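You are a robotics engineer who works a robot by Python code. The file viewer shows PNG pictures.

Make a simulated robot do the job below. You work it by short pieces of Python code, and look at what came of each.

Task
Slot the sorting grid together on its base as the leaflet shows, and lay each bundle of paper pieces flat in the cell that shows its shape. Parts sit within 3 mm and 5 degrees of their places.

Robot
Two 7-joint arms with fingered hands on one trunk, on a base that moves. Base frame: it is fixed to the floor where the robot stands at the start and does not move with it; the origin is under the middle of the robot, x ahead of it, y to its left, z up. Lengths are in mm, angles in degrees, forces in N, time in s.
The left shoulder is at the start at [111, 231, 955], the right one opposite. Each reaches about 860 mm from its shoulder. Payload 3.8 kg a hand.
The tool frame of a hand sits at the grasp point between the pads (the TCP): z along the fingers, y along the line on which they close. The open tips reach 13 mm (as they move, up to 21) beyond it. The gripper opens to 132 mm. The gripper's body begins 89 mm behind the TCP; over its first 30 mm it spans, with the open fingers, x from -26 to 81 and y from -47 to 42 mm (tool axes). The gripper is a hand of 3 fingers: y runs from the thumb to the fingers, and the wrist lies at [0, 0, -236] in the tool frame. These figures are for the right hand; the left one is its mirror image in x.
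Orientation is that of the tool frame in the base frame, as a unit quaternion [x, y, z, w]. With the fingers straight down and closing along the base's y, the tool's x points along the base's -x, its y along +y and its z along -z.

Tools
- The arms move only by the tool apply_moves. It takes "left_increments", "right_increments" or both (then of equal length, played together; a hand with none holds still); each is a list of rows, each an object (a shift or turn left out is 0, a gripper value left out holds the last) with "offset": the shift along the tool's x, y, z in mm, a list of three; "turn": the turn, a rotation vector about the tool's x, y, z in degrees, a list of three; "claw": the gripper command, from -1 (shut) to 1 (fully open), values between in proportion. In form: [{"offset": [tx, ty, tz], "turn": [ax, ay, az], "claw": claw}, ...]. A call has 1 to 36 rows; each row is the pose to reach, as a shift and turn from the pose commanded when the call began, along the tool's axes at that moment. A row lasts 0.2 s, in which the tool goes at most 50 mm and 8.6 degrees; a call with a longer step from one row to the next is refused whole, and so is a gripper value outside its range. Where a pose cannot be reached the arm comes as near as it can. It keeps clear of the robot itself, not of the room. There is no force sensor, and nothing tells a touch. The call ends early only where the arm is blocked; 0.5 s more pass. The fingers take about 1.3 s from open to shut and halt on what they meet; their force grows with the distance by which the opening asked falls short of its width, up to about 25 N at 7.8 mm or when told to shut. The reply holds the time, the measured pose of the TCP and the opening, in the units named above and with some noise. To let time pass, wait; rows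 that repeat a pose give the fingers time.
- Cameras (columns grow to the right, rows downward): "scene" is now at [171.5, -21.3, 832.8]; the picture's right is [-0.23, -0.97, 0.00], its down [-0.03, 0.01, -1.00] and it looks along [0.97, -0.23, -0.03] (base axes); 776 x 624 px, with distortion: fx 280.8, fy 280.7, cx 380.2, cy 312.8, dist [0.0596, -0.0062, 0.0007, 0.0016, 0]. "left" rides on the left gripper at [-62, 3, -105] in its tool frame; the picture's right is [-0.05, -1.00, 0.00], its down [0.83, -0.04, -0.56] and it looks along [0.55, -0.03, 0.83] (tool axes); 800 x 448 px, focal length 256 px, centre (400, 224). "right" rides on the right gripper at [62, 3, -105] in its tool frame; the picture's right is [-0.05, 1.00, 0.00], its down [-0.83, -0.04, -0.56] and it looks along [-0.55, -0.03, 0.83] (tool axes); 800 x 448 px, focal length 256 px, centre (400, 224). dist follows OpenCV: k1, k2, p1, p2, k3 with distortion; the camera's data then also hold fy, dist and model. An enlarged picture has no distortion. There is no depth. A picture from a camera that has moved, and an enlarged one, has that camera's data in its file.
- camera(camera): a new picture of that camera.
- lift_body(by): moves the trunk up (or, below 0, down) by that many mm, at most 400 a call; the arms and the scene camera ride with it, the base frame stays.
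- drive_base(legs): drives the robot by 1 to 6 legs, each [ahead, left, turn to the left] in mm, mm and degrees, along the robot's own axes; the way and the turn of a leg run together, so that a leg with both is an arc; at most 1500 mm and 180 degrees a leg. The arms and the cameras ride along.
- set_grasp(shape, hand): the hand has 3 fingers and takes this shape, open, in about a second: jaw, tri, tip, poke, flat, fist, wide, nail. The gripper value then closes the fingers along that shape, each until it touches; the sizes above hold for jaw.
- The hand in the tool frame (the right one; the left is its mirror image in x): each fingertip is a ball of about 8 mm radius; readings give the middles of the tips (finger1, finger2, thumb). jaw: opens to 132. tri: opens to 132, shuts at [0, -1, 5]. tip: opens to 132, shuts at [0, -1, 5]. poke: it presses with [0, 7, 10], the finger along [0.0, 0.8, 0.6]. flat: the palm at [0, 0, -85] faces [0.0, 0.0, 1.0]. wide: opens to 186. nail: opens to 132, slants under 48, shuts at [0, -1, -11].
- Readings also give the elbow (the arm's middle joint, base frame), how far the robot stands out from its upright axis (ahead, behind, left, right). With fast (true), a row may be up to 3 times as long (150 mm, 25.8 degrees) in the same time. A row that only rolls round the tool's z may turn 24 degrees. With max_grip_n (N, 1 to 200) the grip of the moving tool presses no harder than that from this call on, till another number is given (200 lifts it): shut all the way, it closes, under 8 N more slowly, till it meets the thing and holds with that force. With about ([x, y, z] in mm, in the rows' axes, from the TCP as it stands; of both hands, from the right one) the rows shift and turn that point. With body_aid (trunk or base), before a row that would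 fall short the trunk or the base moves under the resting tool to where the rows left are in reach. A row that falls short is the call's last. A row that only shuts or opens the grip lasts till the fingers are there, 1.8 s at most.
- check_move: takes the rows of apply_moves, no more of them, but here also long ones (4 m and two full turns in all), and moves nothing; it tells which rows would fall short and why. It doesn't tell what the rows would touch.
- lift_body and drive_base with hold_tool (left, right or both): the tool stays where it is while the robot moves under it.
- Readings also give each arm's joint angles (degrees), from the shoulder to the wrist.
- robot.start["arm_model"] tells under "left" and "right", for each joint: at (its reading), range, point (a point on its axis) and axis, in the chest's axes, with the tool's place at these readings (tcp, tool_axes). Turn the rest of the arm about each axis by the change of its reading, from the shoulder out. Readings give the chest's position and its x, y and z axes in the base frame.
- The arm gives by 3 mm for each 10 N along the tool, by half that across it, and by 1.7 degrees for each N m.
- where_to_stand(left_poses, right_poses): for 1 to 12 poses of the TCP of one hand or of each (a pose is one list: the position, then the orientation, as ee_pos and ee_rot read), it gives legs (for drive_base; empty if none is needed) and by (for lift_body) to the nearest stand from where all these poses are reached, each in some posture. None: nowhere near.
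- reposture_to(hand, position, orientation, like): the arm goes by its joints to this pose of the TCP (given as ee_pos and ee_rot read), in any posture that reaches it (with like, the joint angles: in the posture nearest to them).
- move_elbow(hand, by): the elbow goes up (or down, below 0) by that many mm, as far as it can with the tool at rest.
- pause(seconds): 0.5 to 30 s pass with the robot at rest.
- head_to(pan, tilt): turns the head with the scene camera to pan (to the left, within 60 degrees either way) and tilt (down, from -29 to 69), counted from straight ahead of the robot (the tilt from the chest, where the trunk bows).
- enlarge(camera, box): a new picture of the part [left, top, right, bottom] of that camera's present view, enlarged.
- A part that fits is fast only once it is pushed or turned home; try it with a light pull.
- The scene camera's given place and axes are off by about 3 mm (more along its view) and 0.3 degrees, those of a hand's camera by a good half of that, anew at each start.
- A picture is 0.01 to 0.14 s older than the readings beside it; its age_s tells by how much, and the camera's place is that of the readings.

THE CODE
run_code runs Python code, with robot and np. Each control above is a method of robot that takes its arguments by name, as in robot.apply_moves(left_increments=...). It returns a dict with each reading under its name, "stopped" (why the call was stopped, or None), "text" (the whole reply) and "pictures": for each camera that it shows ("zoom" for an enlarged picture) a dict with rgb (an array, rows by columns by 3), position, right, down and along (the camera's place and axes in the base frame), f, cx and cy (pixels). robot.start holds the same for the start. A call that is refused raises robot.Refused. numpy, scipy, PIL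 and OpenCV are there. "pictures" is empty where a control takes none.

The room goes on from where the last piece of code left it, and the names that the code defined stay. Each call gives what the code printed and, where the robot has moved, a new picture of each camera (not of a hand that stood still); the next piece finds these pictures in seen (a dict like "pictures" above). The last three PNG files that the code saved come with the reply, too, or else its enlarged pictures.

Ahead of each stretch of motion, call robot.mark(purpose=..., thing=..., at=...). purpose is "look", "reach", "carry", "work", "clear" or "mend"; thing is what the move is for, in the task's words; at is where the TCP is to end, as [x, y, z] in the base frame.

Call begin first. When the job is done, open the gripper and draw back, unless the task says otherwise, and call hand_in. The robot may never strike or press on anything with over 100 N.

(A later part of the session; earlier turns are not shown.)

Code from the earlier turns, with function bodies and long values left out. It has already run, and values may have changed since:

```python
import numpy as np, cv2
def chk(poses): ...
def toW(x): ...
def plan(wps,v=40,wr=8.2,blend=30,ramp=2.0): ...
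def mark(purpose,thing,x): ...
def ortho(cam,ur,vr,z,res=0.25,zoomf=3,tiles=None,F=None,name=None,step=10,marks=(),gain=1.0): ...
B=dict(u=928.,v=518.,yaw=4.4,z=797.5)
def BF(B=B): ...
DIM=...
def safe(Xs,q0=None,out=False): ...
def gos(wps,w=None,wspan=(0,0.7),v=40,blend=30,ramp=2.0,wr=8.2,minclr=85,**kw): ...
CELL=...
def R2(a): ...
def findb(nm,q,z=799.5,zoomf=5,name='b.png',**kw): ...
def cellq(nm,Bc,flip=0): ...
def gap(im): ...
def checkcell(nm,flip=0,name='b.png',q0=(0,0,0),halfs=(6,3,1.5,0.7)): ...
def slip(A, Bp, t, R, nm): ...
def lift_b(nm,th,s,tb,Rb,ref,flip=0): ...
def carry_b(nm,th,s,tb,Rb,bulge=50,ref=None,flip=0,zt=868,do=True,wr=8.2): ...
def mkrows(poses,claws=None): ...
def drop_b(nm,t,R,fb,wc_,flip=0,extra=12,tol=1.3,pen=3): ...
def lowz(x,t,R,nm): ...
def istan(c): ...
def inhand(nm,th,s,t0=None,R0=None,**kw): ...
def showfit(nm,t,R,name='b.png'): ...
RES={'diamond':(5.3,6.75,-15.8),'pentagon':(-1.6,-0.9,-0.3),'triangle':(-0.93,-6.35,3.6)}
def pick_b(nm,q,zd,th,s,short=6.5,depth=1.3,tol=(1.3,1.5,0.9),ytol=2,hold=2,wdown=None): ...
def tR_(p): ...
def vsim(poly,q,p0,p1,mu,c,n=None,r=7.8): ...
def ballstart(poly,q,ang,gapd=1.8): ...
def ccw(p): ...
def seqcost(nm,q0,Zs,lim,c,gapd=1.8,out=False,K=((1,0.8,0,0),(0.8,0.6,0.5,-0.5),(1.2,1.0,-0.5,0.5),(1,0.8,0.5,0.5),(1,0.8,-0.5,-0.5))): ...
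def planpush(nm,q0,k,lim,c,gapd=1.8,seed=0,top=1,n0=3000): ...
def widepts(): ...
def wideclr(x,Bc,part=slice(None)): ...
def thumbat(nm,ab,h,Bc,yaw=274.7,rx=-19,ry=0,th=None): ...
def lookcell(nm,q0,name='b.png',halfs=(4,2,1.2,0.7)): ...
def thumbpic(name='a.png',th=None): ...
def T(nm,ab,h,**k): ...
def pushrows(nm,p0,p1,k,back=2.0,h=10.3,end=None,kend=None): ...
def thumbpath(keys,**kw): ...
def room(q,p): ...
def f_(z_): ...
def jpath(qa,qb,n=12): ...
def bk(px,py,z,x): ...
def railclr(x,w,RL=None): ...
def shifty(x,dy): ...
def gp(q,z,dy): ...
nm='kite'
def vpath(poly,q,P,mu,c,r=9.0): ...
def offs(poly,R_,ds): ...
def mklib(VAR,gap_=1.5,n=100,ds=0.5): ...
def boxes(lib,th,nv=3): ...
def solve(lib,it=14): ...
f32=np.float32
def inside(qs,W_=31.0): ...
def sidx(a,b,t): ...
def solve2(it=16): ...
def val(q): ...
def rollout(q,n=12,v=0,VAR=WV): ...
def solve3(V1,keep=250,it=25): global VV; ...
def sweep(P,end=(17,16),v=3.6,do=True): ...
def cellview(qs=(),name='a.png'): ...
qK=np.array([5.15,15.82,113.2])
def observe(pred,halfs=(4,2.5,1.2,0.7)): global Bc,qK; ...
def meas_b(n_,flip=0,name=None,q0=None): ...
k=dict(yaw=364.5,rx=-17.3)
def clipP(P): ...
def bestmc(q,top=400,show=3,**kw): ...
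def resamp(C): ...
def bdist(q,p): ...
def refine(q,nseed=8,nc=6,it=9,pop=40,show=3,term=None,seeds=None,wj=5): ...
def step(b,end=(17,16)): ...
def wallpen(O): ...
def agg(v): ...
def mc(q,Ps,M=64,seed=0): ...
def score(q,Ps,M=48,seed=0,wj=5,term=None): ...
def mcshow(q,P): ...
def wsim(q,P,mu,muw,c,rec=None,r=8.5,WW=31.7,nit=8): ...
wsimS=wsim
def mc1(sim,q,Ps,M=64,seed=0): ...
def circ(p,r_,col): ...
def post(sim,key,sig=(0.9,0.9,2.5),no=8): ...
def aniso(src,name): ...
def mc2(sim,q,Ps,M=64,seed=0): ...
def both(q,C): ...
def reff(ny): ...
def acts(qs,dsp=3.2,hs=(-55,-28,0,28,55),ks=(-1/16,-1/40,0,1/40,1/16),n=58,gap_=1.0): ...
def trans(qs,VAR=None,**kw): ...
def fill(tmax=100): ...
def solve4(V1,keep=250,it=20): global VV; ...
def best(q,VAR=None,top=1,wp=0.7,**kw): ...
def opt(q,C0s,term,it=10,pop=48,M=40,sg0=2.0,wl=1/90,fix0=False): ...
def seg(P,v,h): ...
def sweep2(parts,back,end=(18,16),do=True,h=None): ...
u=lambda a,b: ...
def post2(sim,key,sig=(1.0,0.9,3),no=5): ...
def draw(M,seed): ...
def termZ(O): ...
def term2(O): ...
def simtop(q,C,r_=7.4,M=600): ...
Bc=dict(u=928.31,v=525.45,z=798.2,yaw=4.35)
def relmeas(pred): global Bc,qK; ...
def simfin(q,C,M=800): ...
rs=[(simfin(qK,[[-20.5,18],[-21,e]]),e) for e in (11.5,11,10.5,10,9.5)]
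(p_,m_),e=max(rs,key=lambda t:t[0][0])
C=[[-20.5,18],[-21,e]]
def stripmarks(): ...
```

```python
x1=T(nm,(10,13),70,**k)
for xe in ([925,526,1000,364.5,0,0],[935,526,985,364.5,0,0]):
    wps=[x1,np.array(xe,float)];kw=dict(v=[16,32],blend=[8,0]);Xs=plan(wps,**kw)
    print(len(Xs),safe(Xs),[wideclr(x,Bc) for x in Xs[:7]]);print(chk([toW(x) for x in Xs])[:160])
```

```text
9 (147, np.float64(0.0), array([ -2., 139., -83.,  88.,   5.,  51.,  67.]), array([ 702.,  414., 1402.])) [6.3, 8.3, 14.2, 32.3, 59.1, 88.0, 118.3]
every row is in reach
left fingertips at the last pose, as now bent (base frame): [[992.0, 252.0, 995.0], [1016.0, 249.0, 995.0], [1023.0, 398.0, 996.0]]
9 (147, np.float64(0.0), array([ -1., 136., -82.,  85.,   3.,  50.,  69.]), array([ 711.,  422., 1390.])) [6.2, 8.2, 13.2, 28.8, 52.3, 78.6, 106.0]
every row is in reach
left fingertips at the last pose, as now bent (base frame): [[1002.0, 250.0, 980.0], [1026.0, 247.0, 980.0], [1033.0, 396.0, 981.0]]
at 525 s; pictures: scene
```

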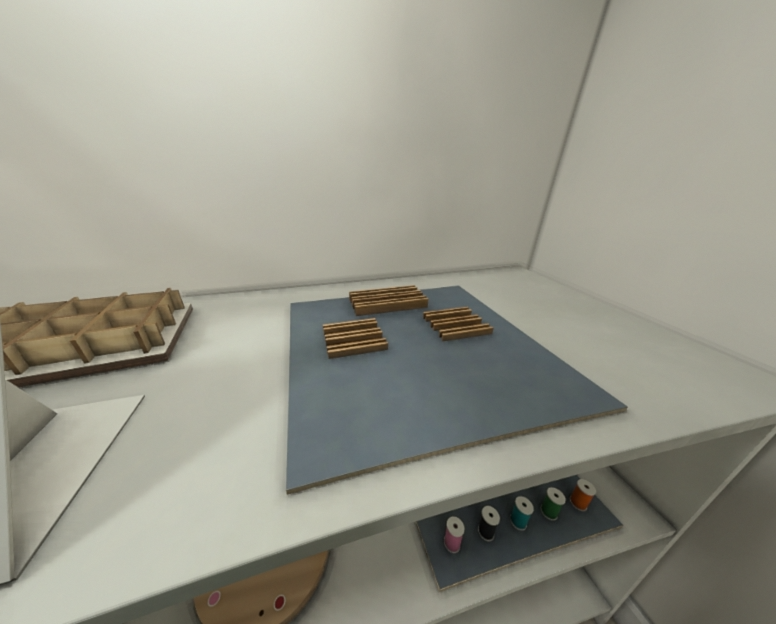

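```python
xe=np.array([928,526,995,364.5,0,0.]);mark('clear','kite bundle',xe)
gos([x1,xe],v=[16,32],blend=[8,0])
o=ortho('left',(-105,105),(-205,205),Bc['z']+40,res=0.28,zoomf=5,F=BF(),name='a.png',marks=stripmarks())
```

```text
t 527.4 stop None | meas [928.53 526.79 995.   364.56  -0.13  -0.22] | err [ 0.53  0.79  0.    0.06 -0.13 -0.22] | w 131.7 | q [ -1. 138. -83.  87.   5.  51.  68.] elb [ 705.  419. 1398.] clr 264 chest z 1183
at 527 s; pictures: scene, left, a.png
```

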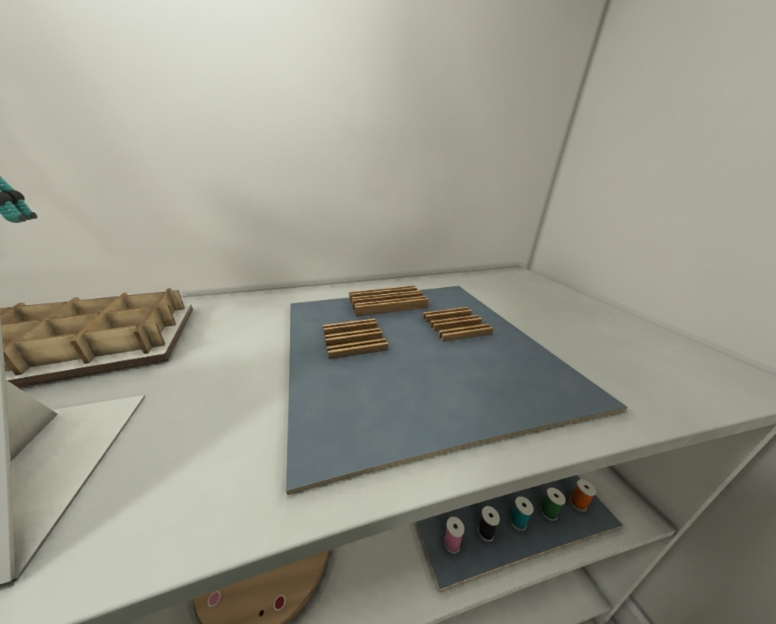

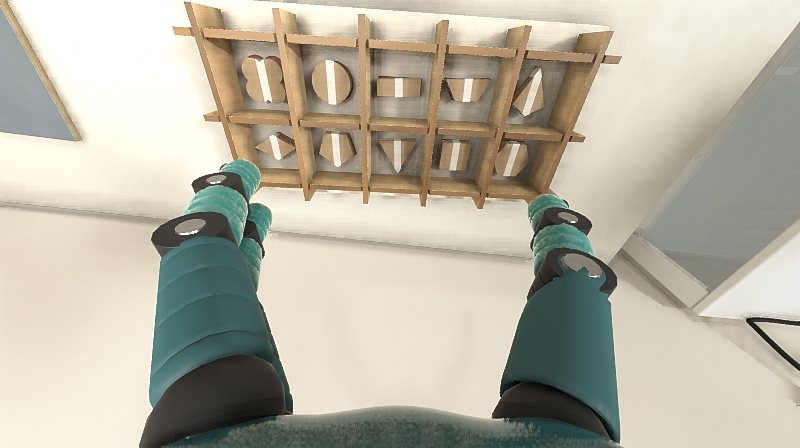

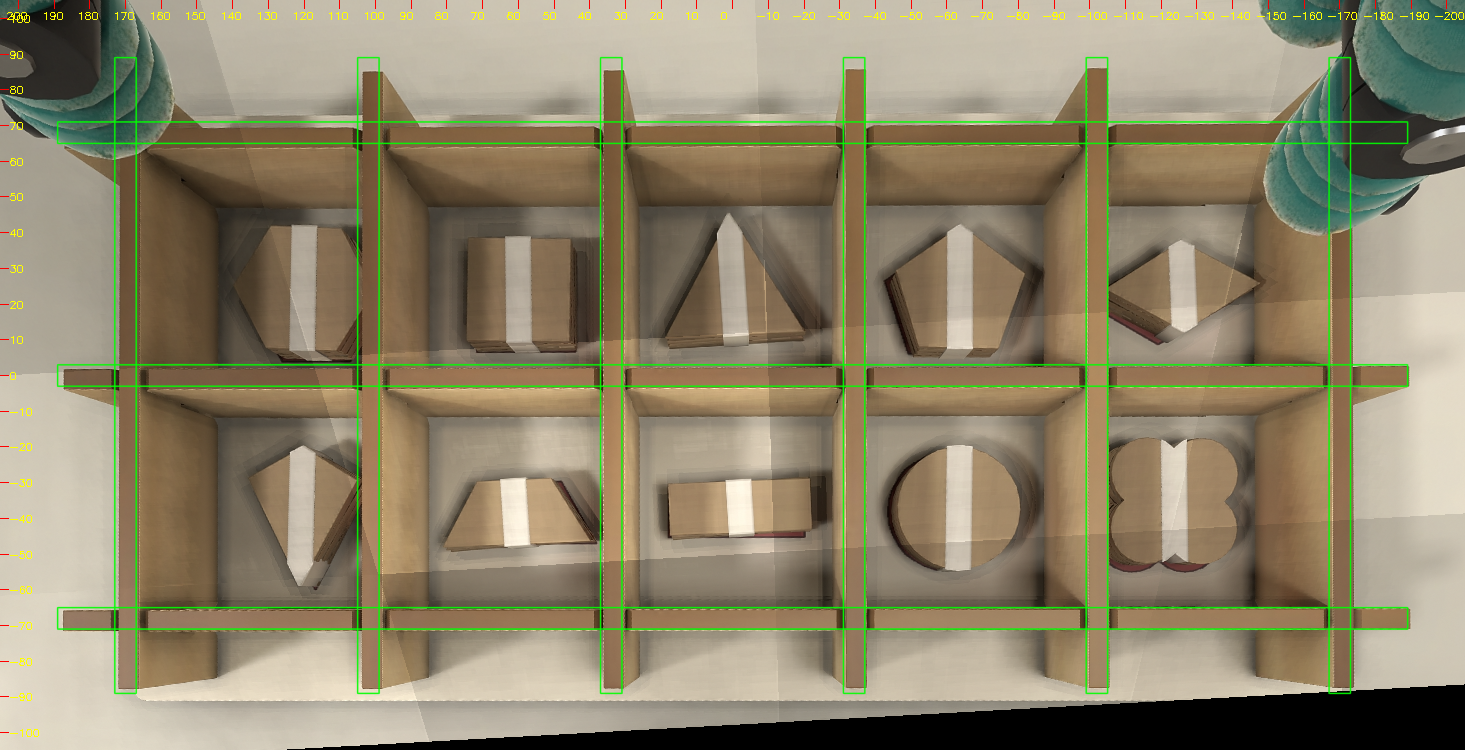

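```python
Ry=R2(np.radians(Bc['yaw']));MEAS={}
for n_ in CELL:
    fl=180 if n_=='rectangle' else 0;c=cellq(n_,Bc,fl);q0=np.array(RES[n_],float)[:3]
    import io,contextlib
    with contextlib.redirect_stdout(io.StringIO()) as f_:
        q,z=findb(n_,np.r_[c[:2]+Ry@q0[:2],c[2]+q0[2]],z=Bc['z']+11.2,name='t.png',wz=4,wt=3,halfs=(4,2,1.2,0.8),zoomf=6)
    MEAS[n_]=np.r_[(q[:2]-c[:2])@Ry,q[2]-c[2]];print('%-10s'%n_,MEAS[n_].round(1),'earlier',q0.round(1),'top %.1f'%(z-Bc['z']),f_.getvalue().split('mean')[0].split('fit')[1])
ns=list(CELL);Pc=np.array([CELL[n_] for n_ in ns],float);Dd=np.array([MEAS[n_][:2]-np.array(RES[n_],float)[:2] for n_ in ns])
A=np.zeros((20,4));A[0::2]=np.c_[np.ones(10),np.zeros(10),-Pc[:,1],Pc[:,0]];A[1::2]=np.c_[np.zeros(10),np.ones(10),Pc[:,0],Pc[:,1]];so=np.linalg.lstsq(A,Dd.ravel(),rcond=None)[0];print('frame',so.round(4))
for n_,e in zip(ns,(A@so).reshape(10,2)):d=MEAS[n_][:2]-e;print('%-10s off %s = %.1f mm, turn %.1f'%(n_,d.round(1),np.hypot(*d),MEAS[n_][2]-np.degrees(so[2])))
o=ortho('left',(-75,75),(-175,175),Bc['z'],res=0.24,zoomf=6,F=BF(),name='a.png')
```

```text
diamond    [-0.2 -3.4  1.9] earlier [ 0.5 -1.4  2.2] top 11.2  n 73 of 74 mad 0.04 
pentagon   [-2.  -2.2 -0.9] earlier [-1.6 -0.9 -0.3] top 11.2  n 92 of 92 mad 0.08 
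triangle   [-2.2  0.2  2.3] earlier [-1.3  1.1  1.9] top 11.2  n 85 of 85 mad 0.07 
square     [-0.4 -1.  -0.7] earlier [ 0.  -0.2 -0.3] top 11.2  n 86 of 90 mad 0.04 
hexagon    [ 0.7 -1.8 -1.2] earlier [ 0.6 -1.9 -1.3] top 11.2  n 73 of 94 mad 0.04 
clover     [ 1.1 -0.6  0.1] earlier [ 1.   1.1 -0.2] top 11.2  n 74 of 80 mad 0.08 
circle     [-0.9 -1.8 -0.9] earlier [-0.7 -0.2 -0.8] top 11.2  n 74 of 76 mad 0.05 
rectangle  [-0.3 -1.8  2.3] earlier [ 0.3 -0.8  1.8] top 11.2  n 61 of 62 mad 0.08 
trapezoid  [-1.7  0.2  2.2] earlier [-0.7  0.5  2.1] top 11.2  n 64 of 64 mad 0.02 
kite       [ 0.7 -1.2 -1.4] earlier [ 1.3 -1.  -1.2] top 11.2  n 72 of 73 mad 0.05 
frame [-0.45 -0.97  0.    0.01]
diamond    off [ 0.  -1.6] = 1.6 mm, turn 1.8
pentagon   off [-1.8 -0.9] = 2.0 mm, turn -0.9
triangle   off [-1.9  1.1] = 2.2 mm, turn 2.3
square     off [-0.1 -0.4] = 0.4 mm, turn -0.7
hexagon    off [ 1.  -1.6] = 1.9 mm, turn -1.2
clover     off [1.7 1.2] = 2.1 mm, turn 0.0
circle     off [-0.2 -0.4] = 0.5 mm, turn -0.9
rectangle  off [ 0.4 -0.8] = 0.9 mm, turn 2.3
trapezoid  off [-1.   0.8] = 1.3 mm, turn 2.2
kite       off [ 1.4 -1. ] = 1.7 mm, turn -1.4
at 527 s; pictures: t.png, a.png
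```

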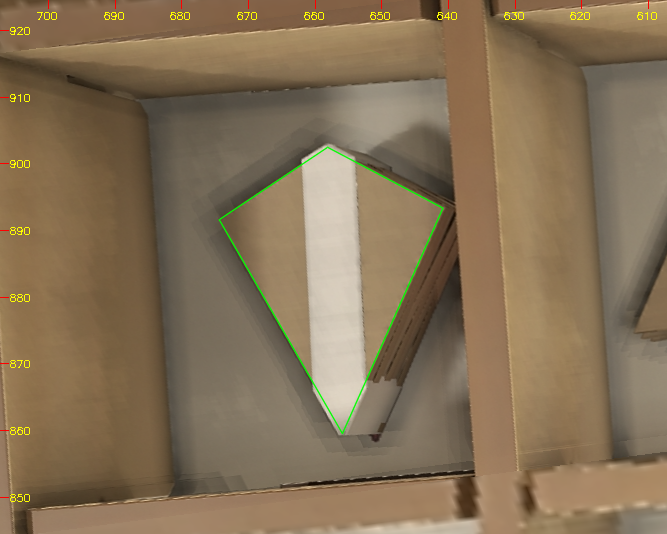

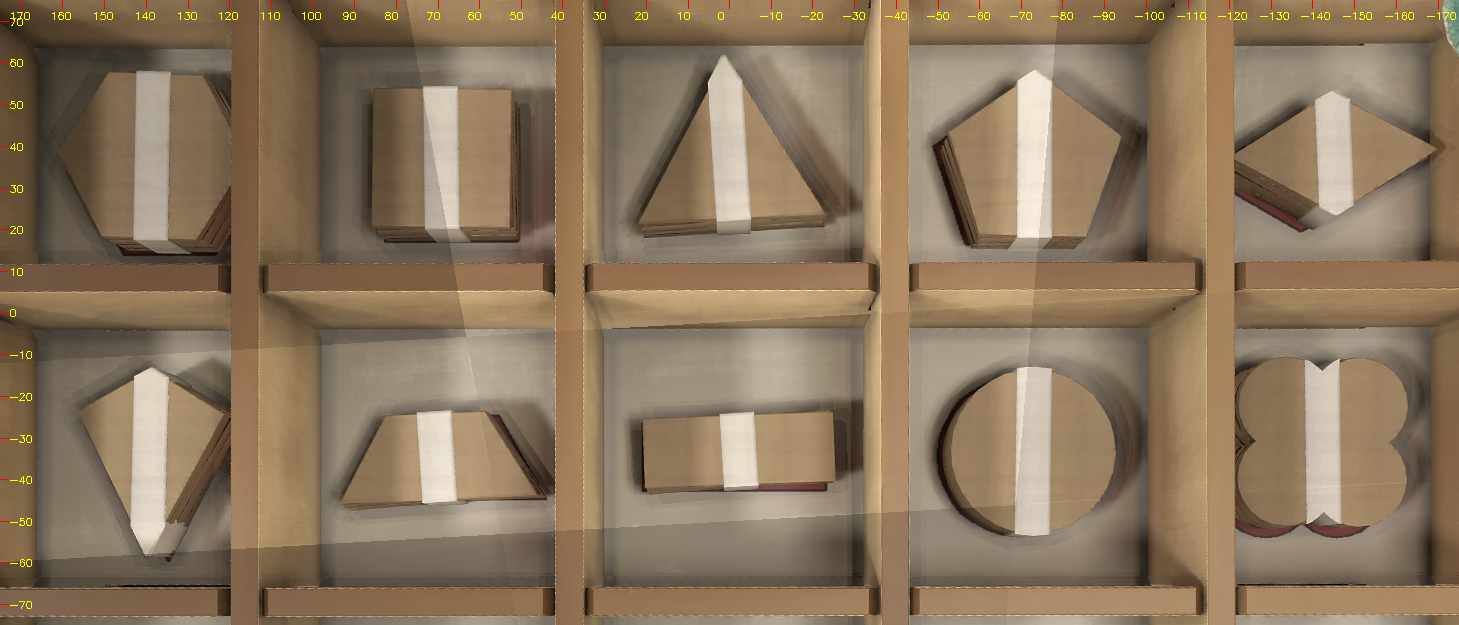

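Request:
hand_in()

```text
Handed in.
```

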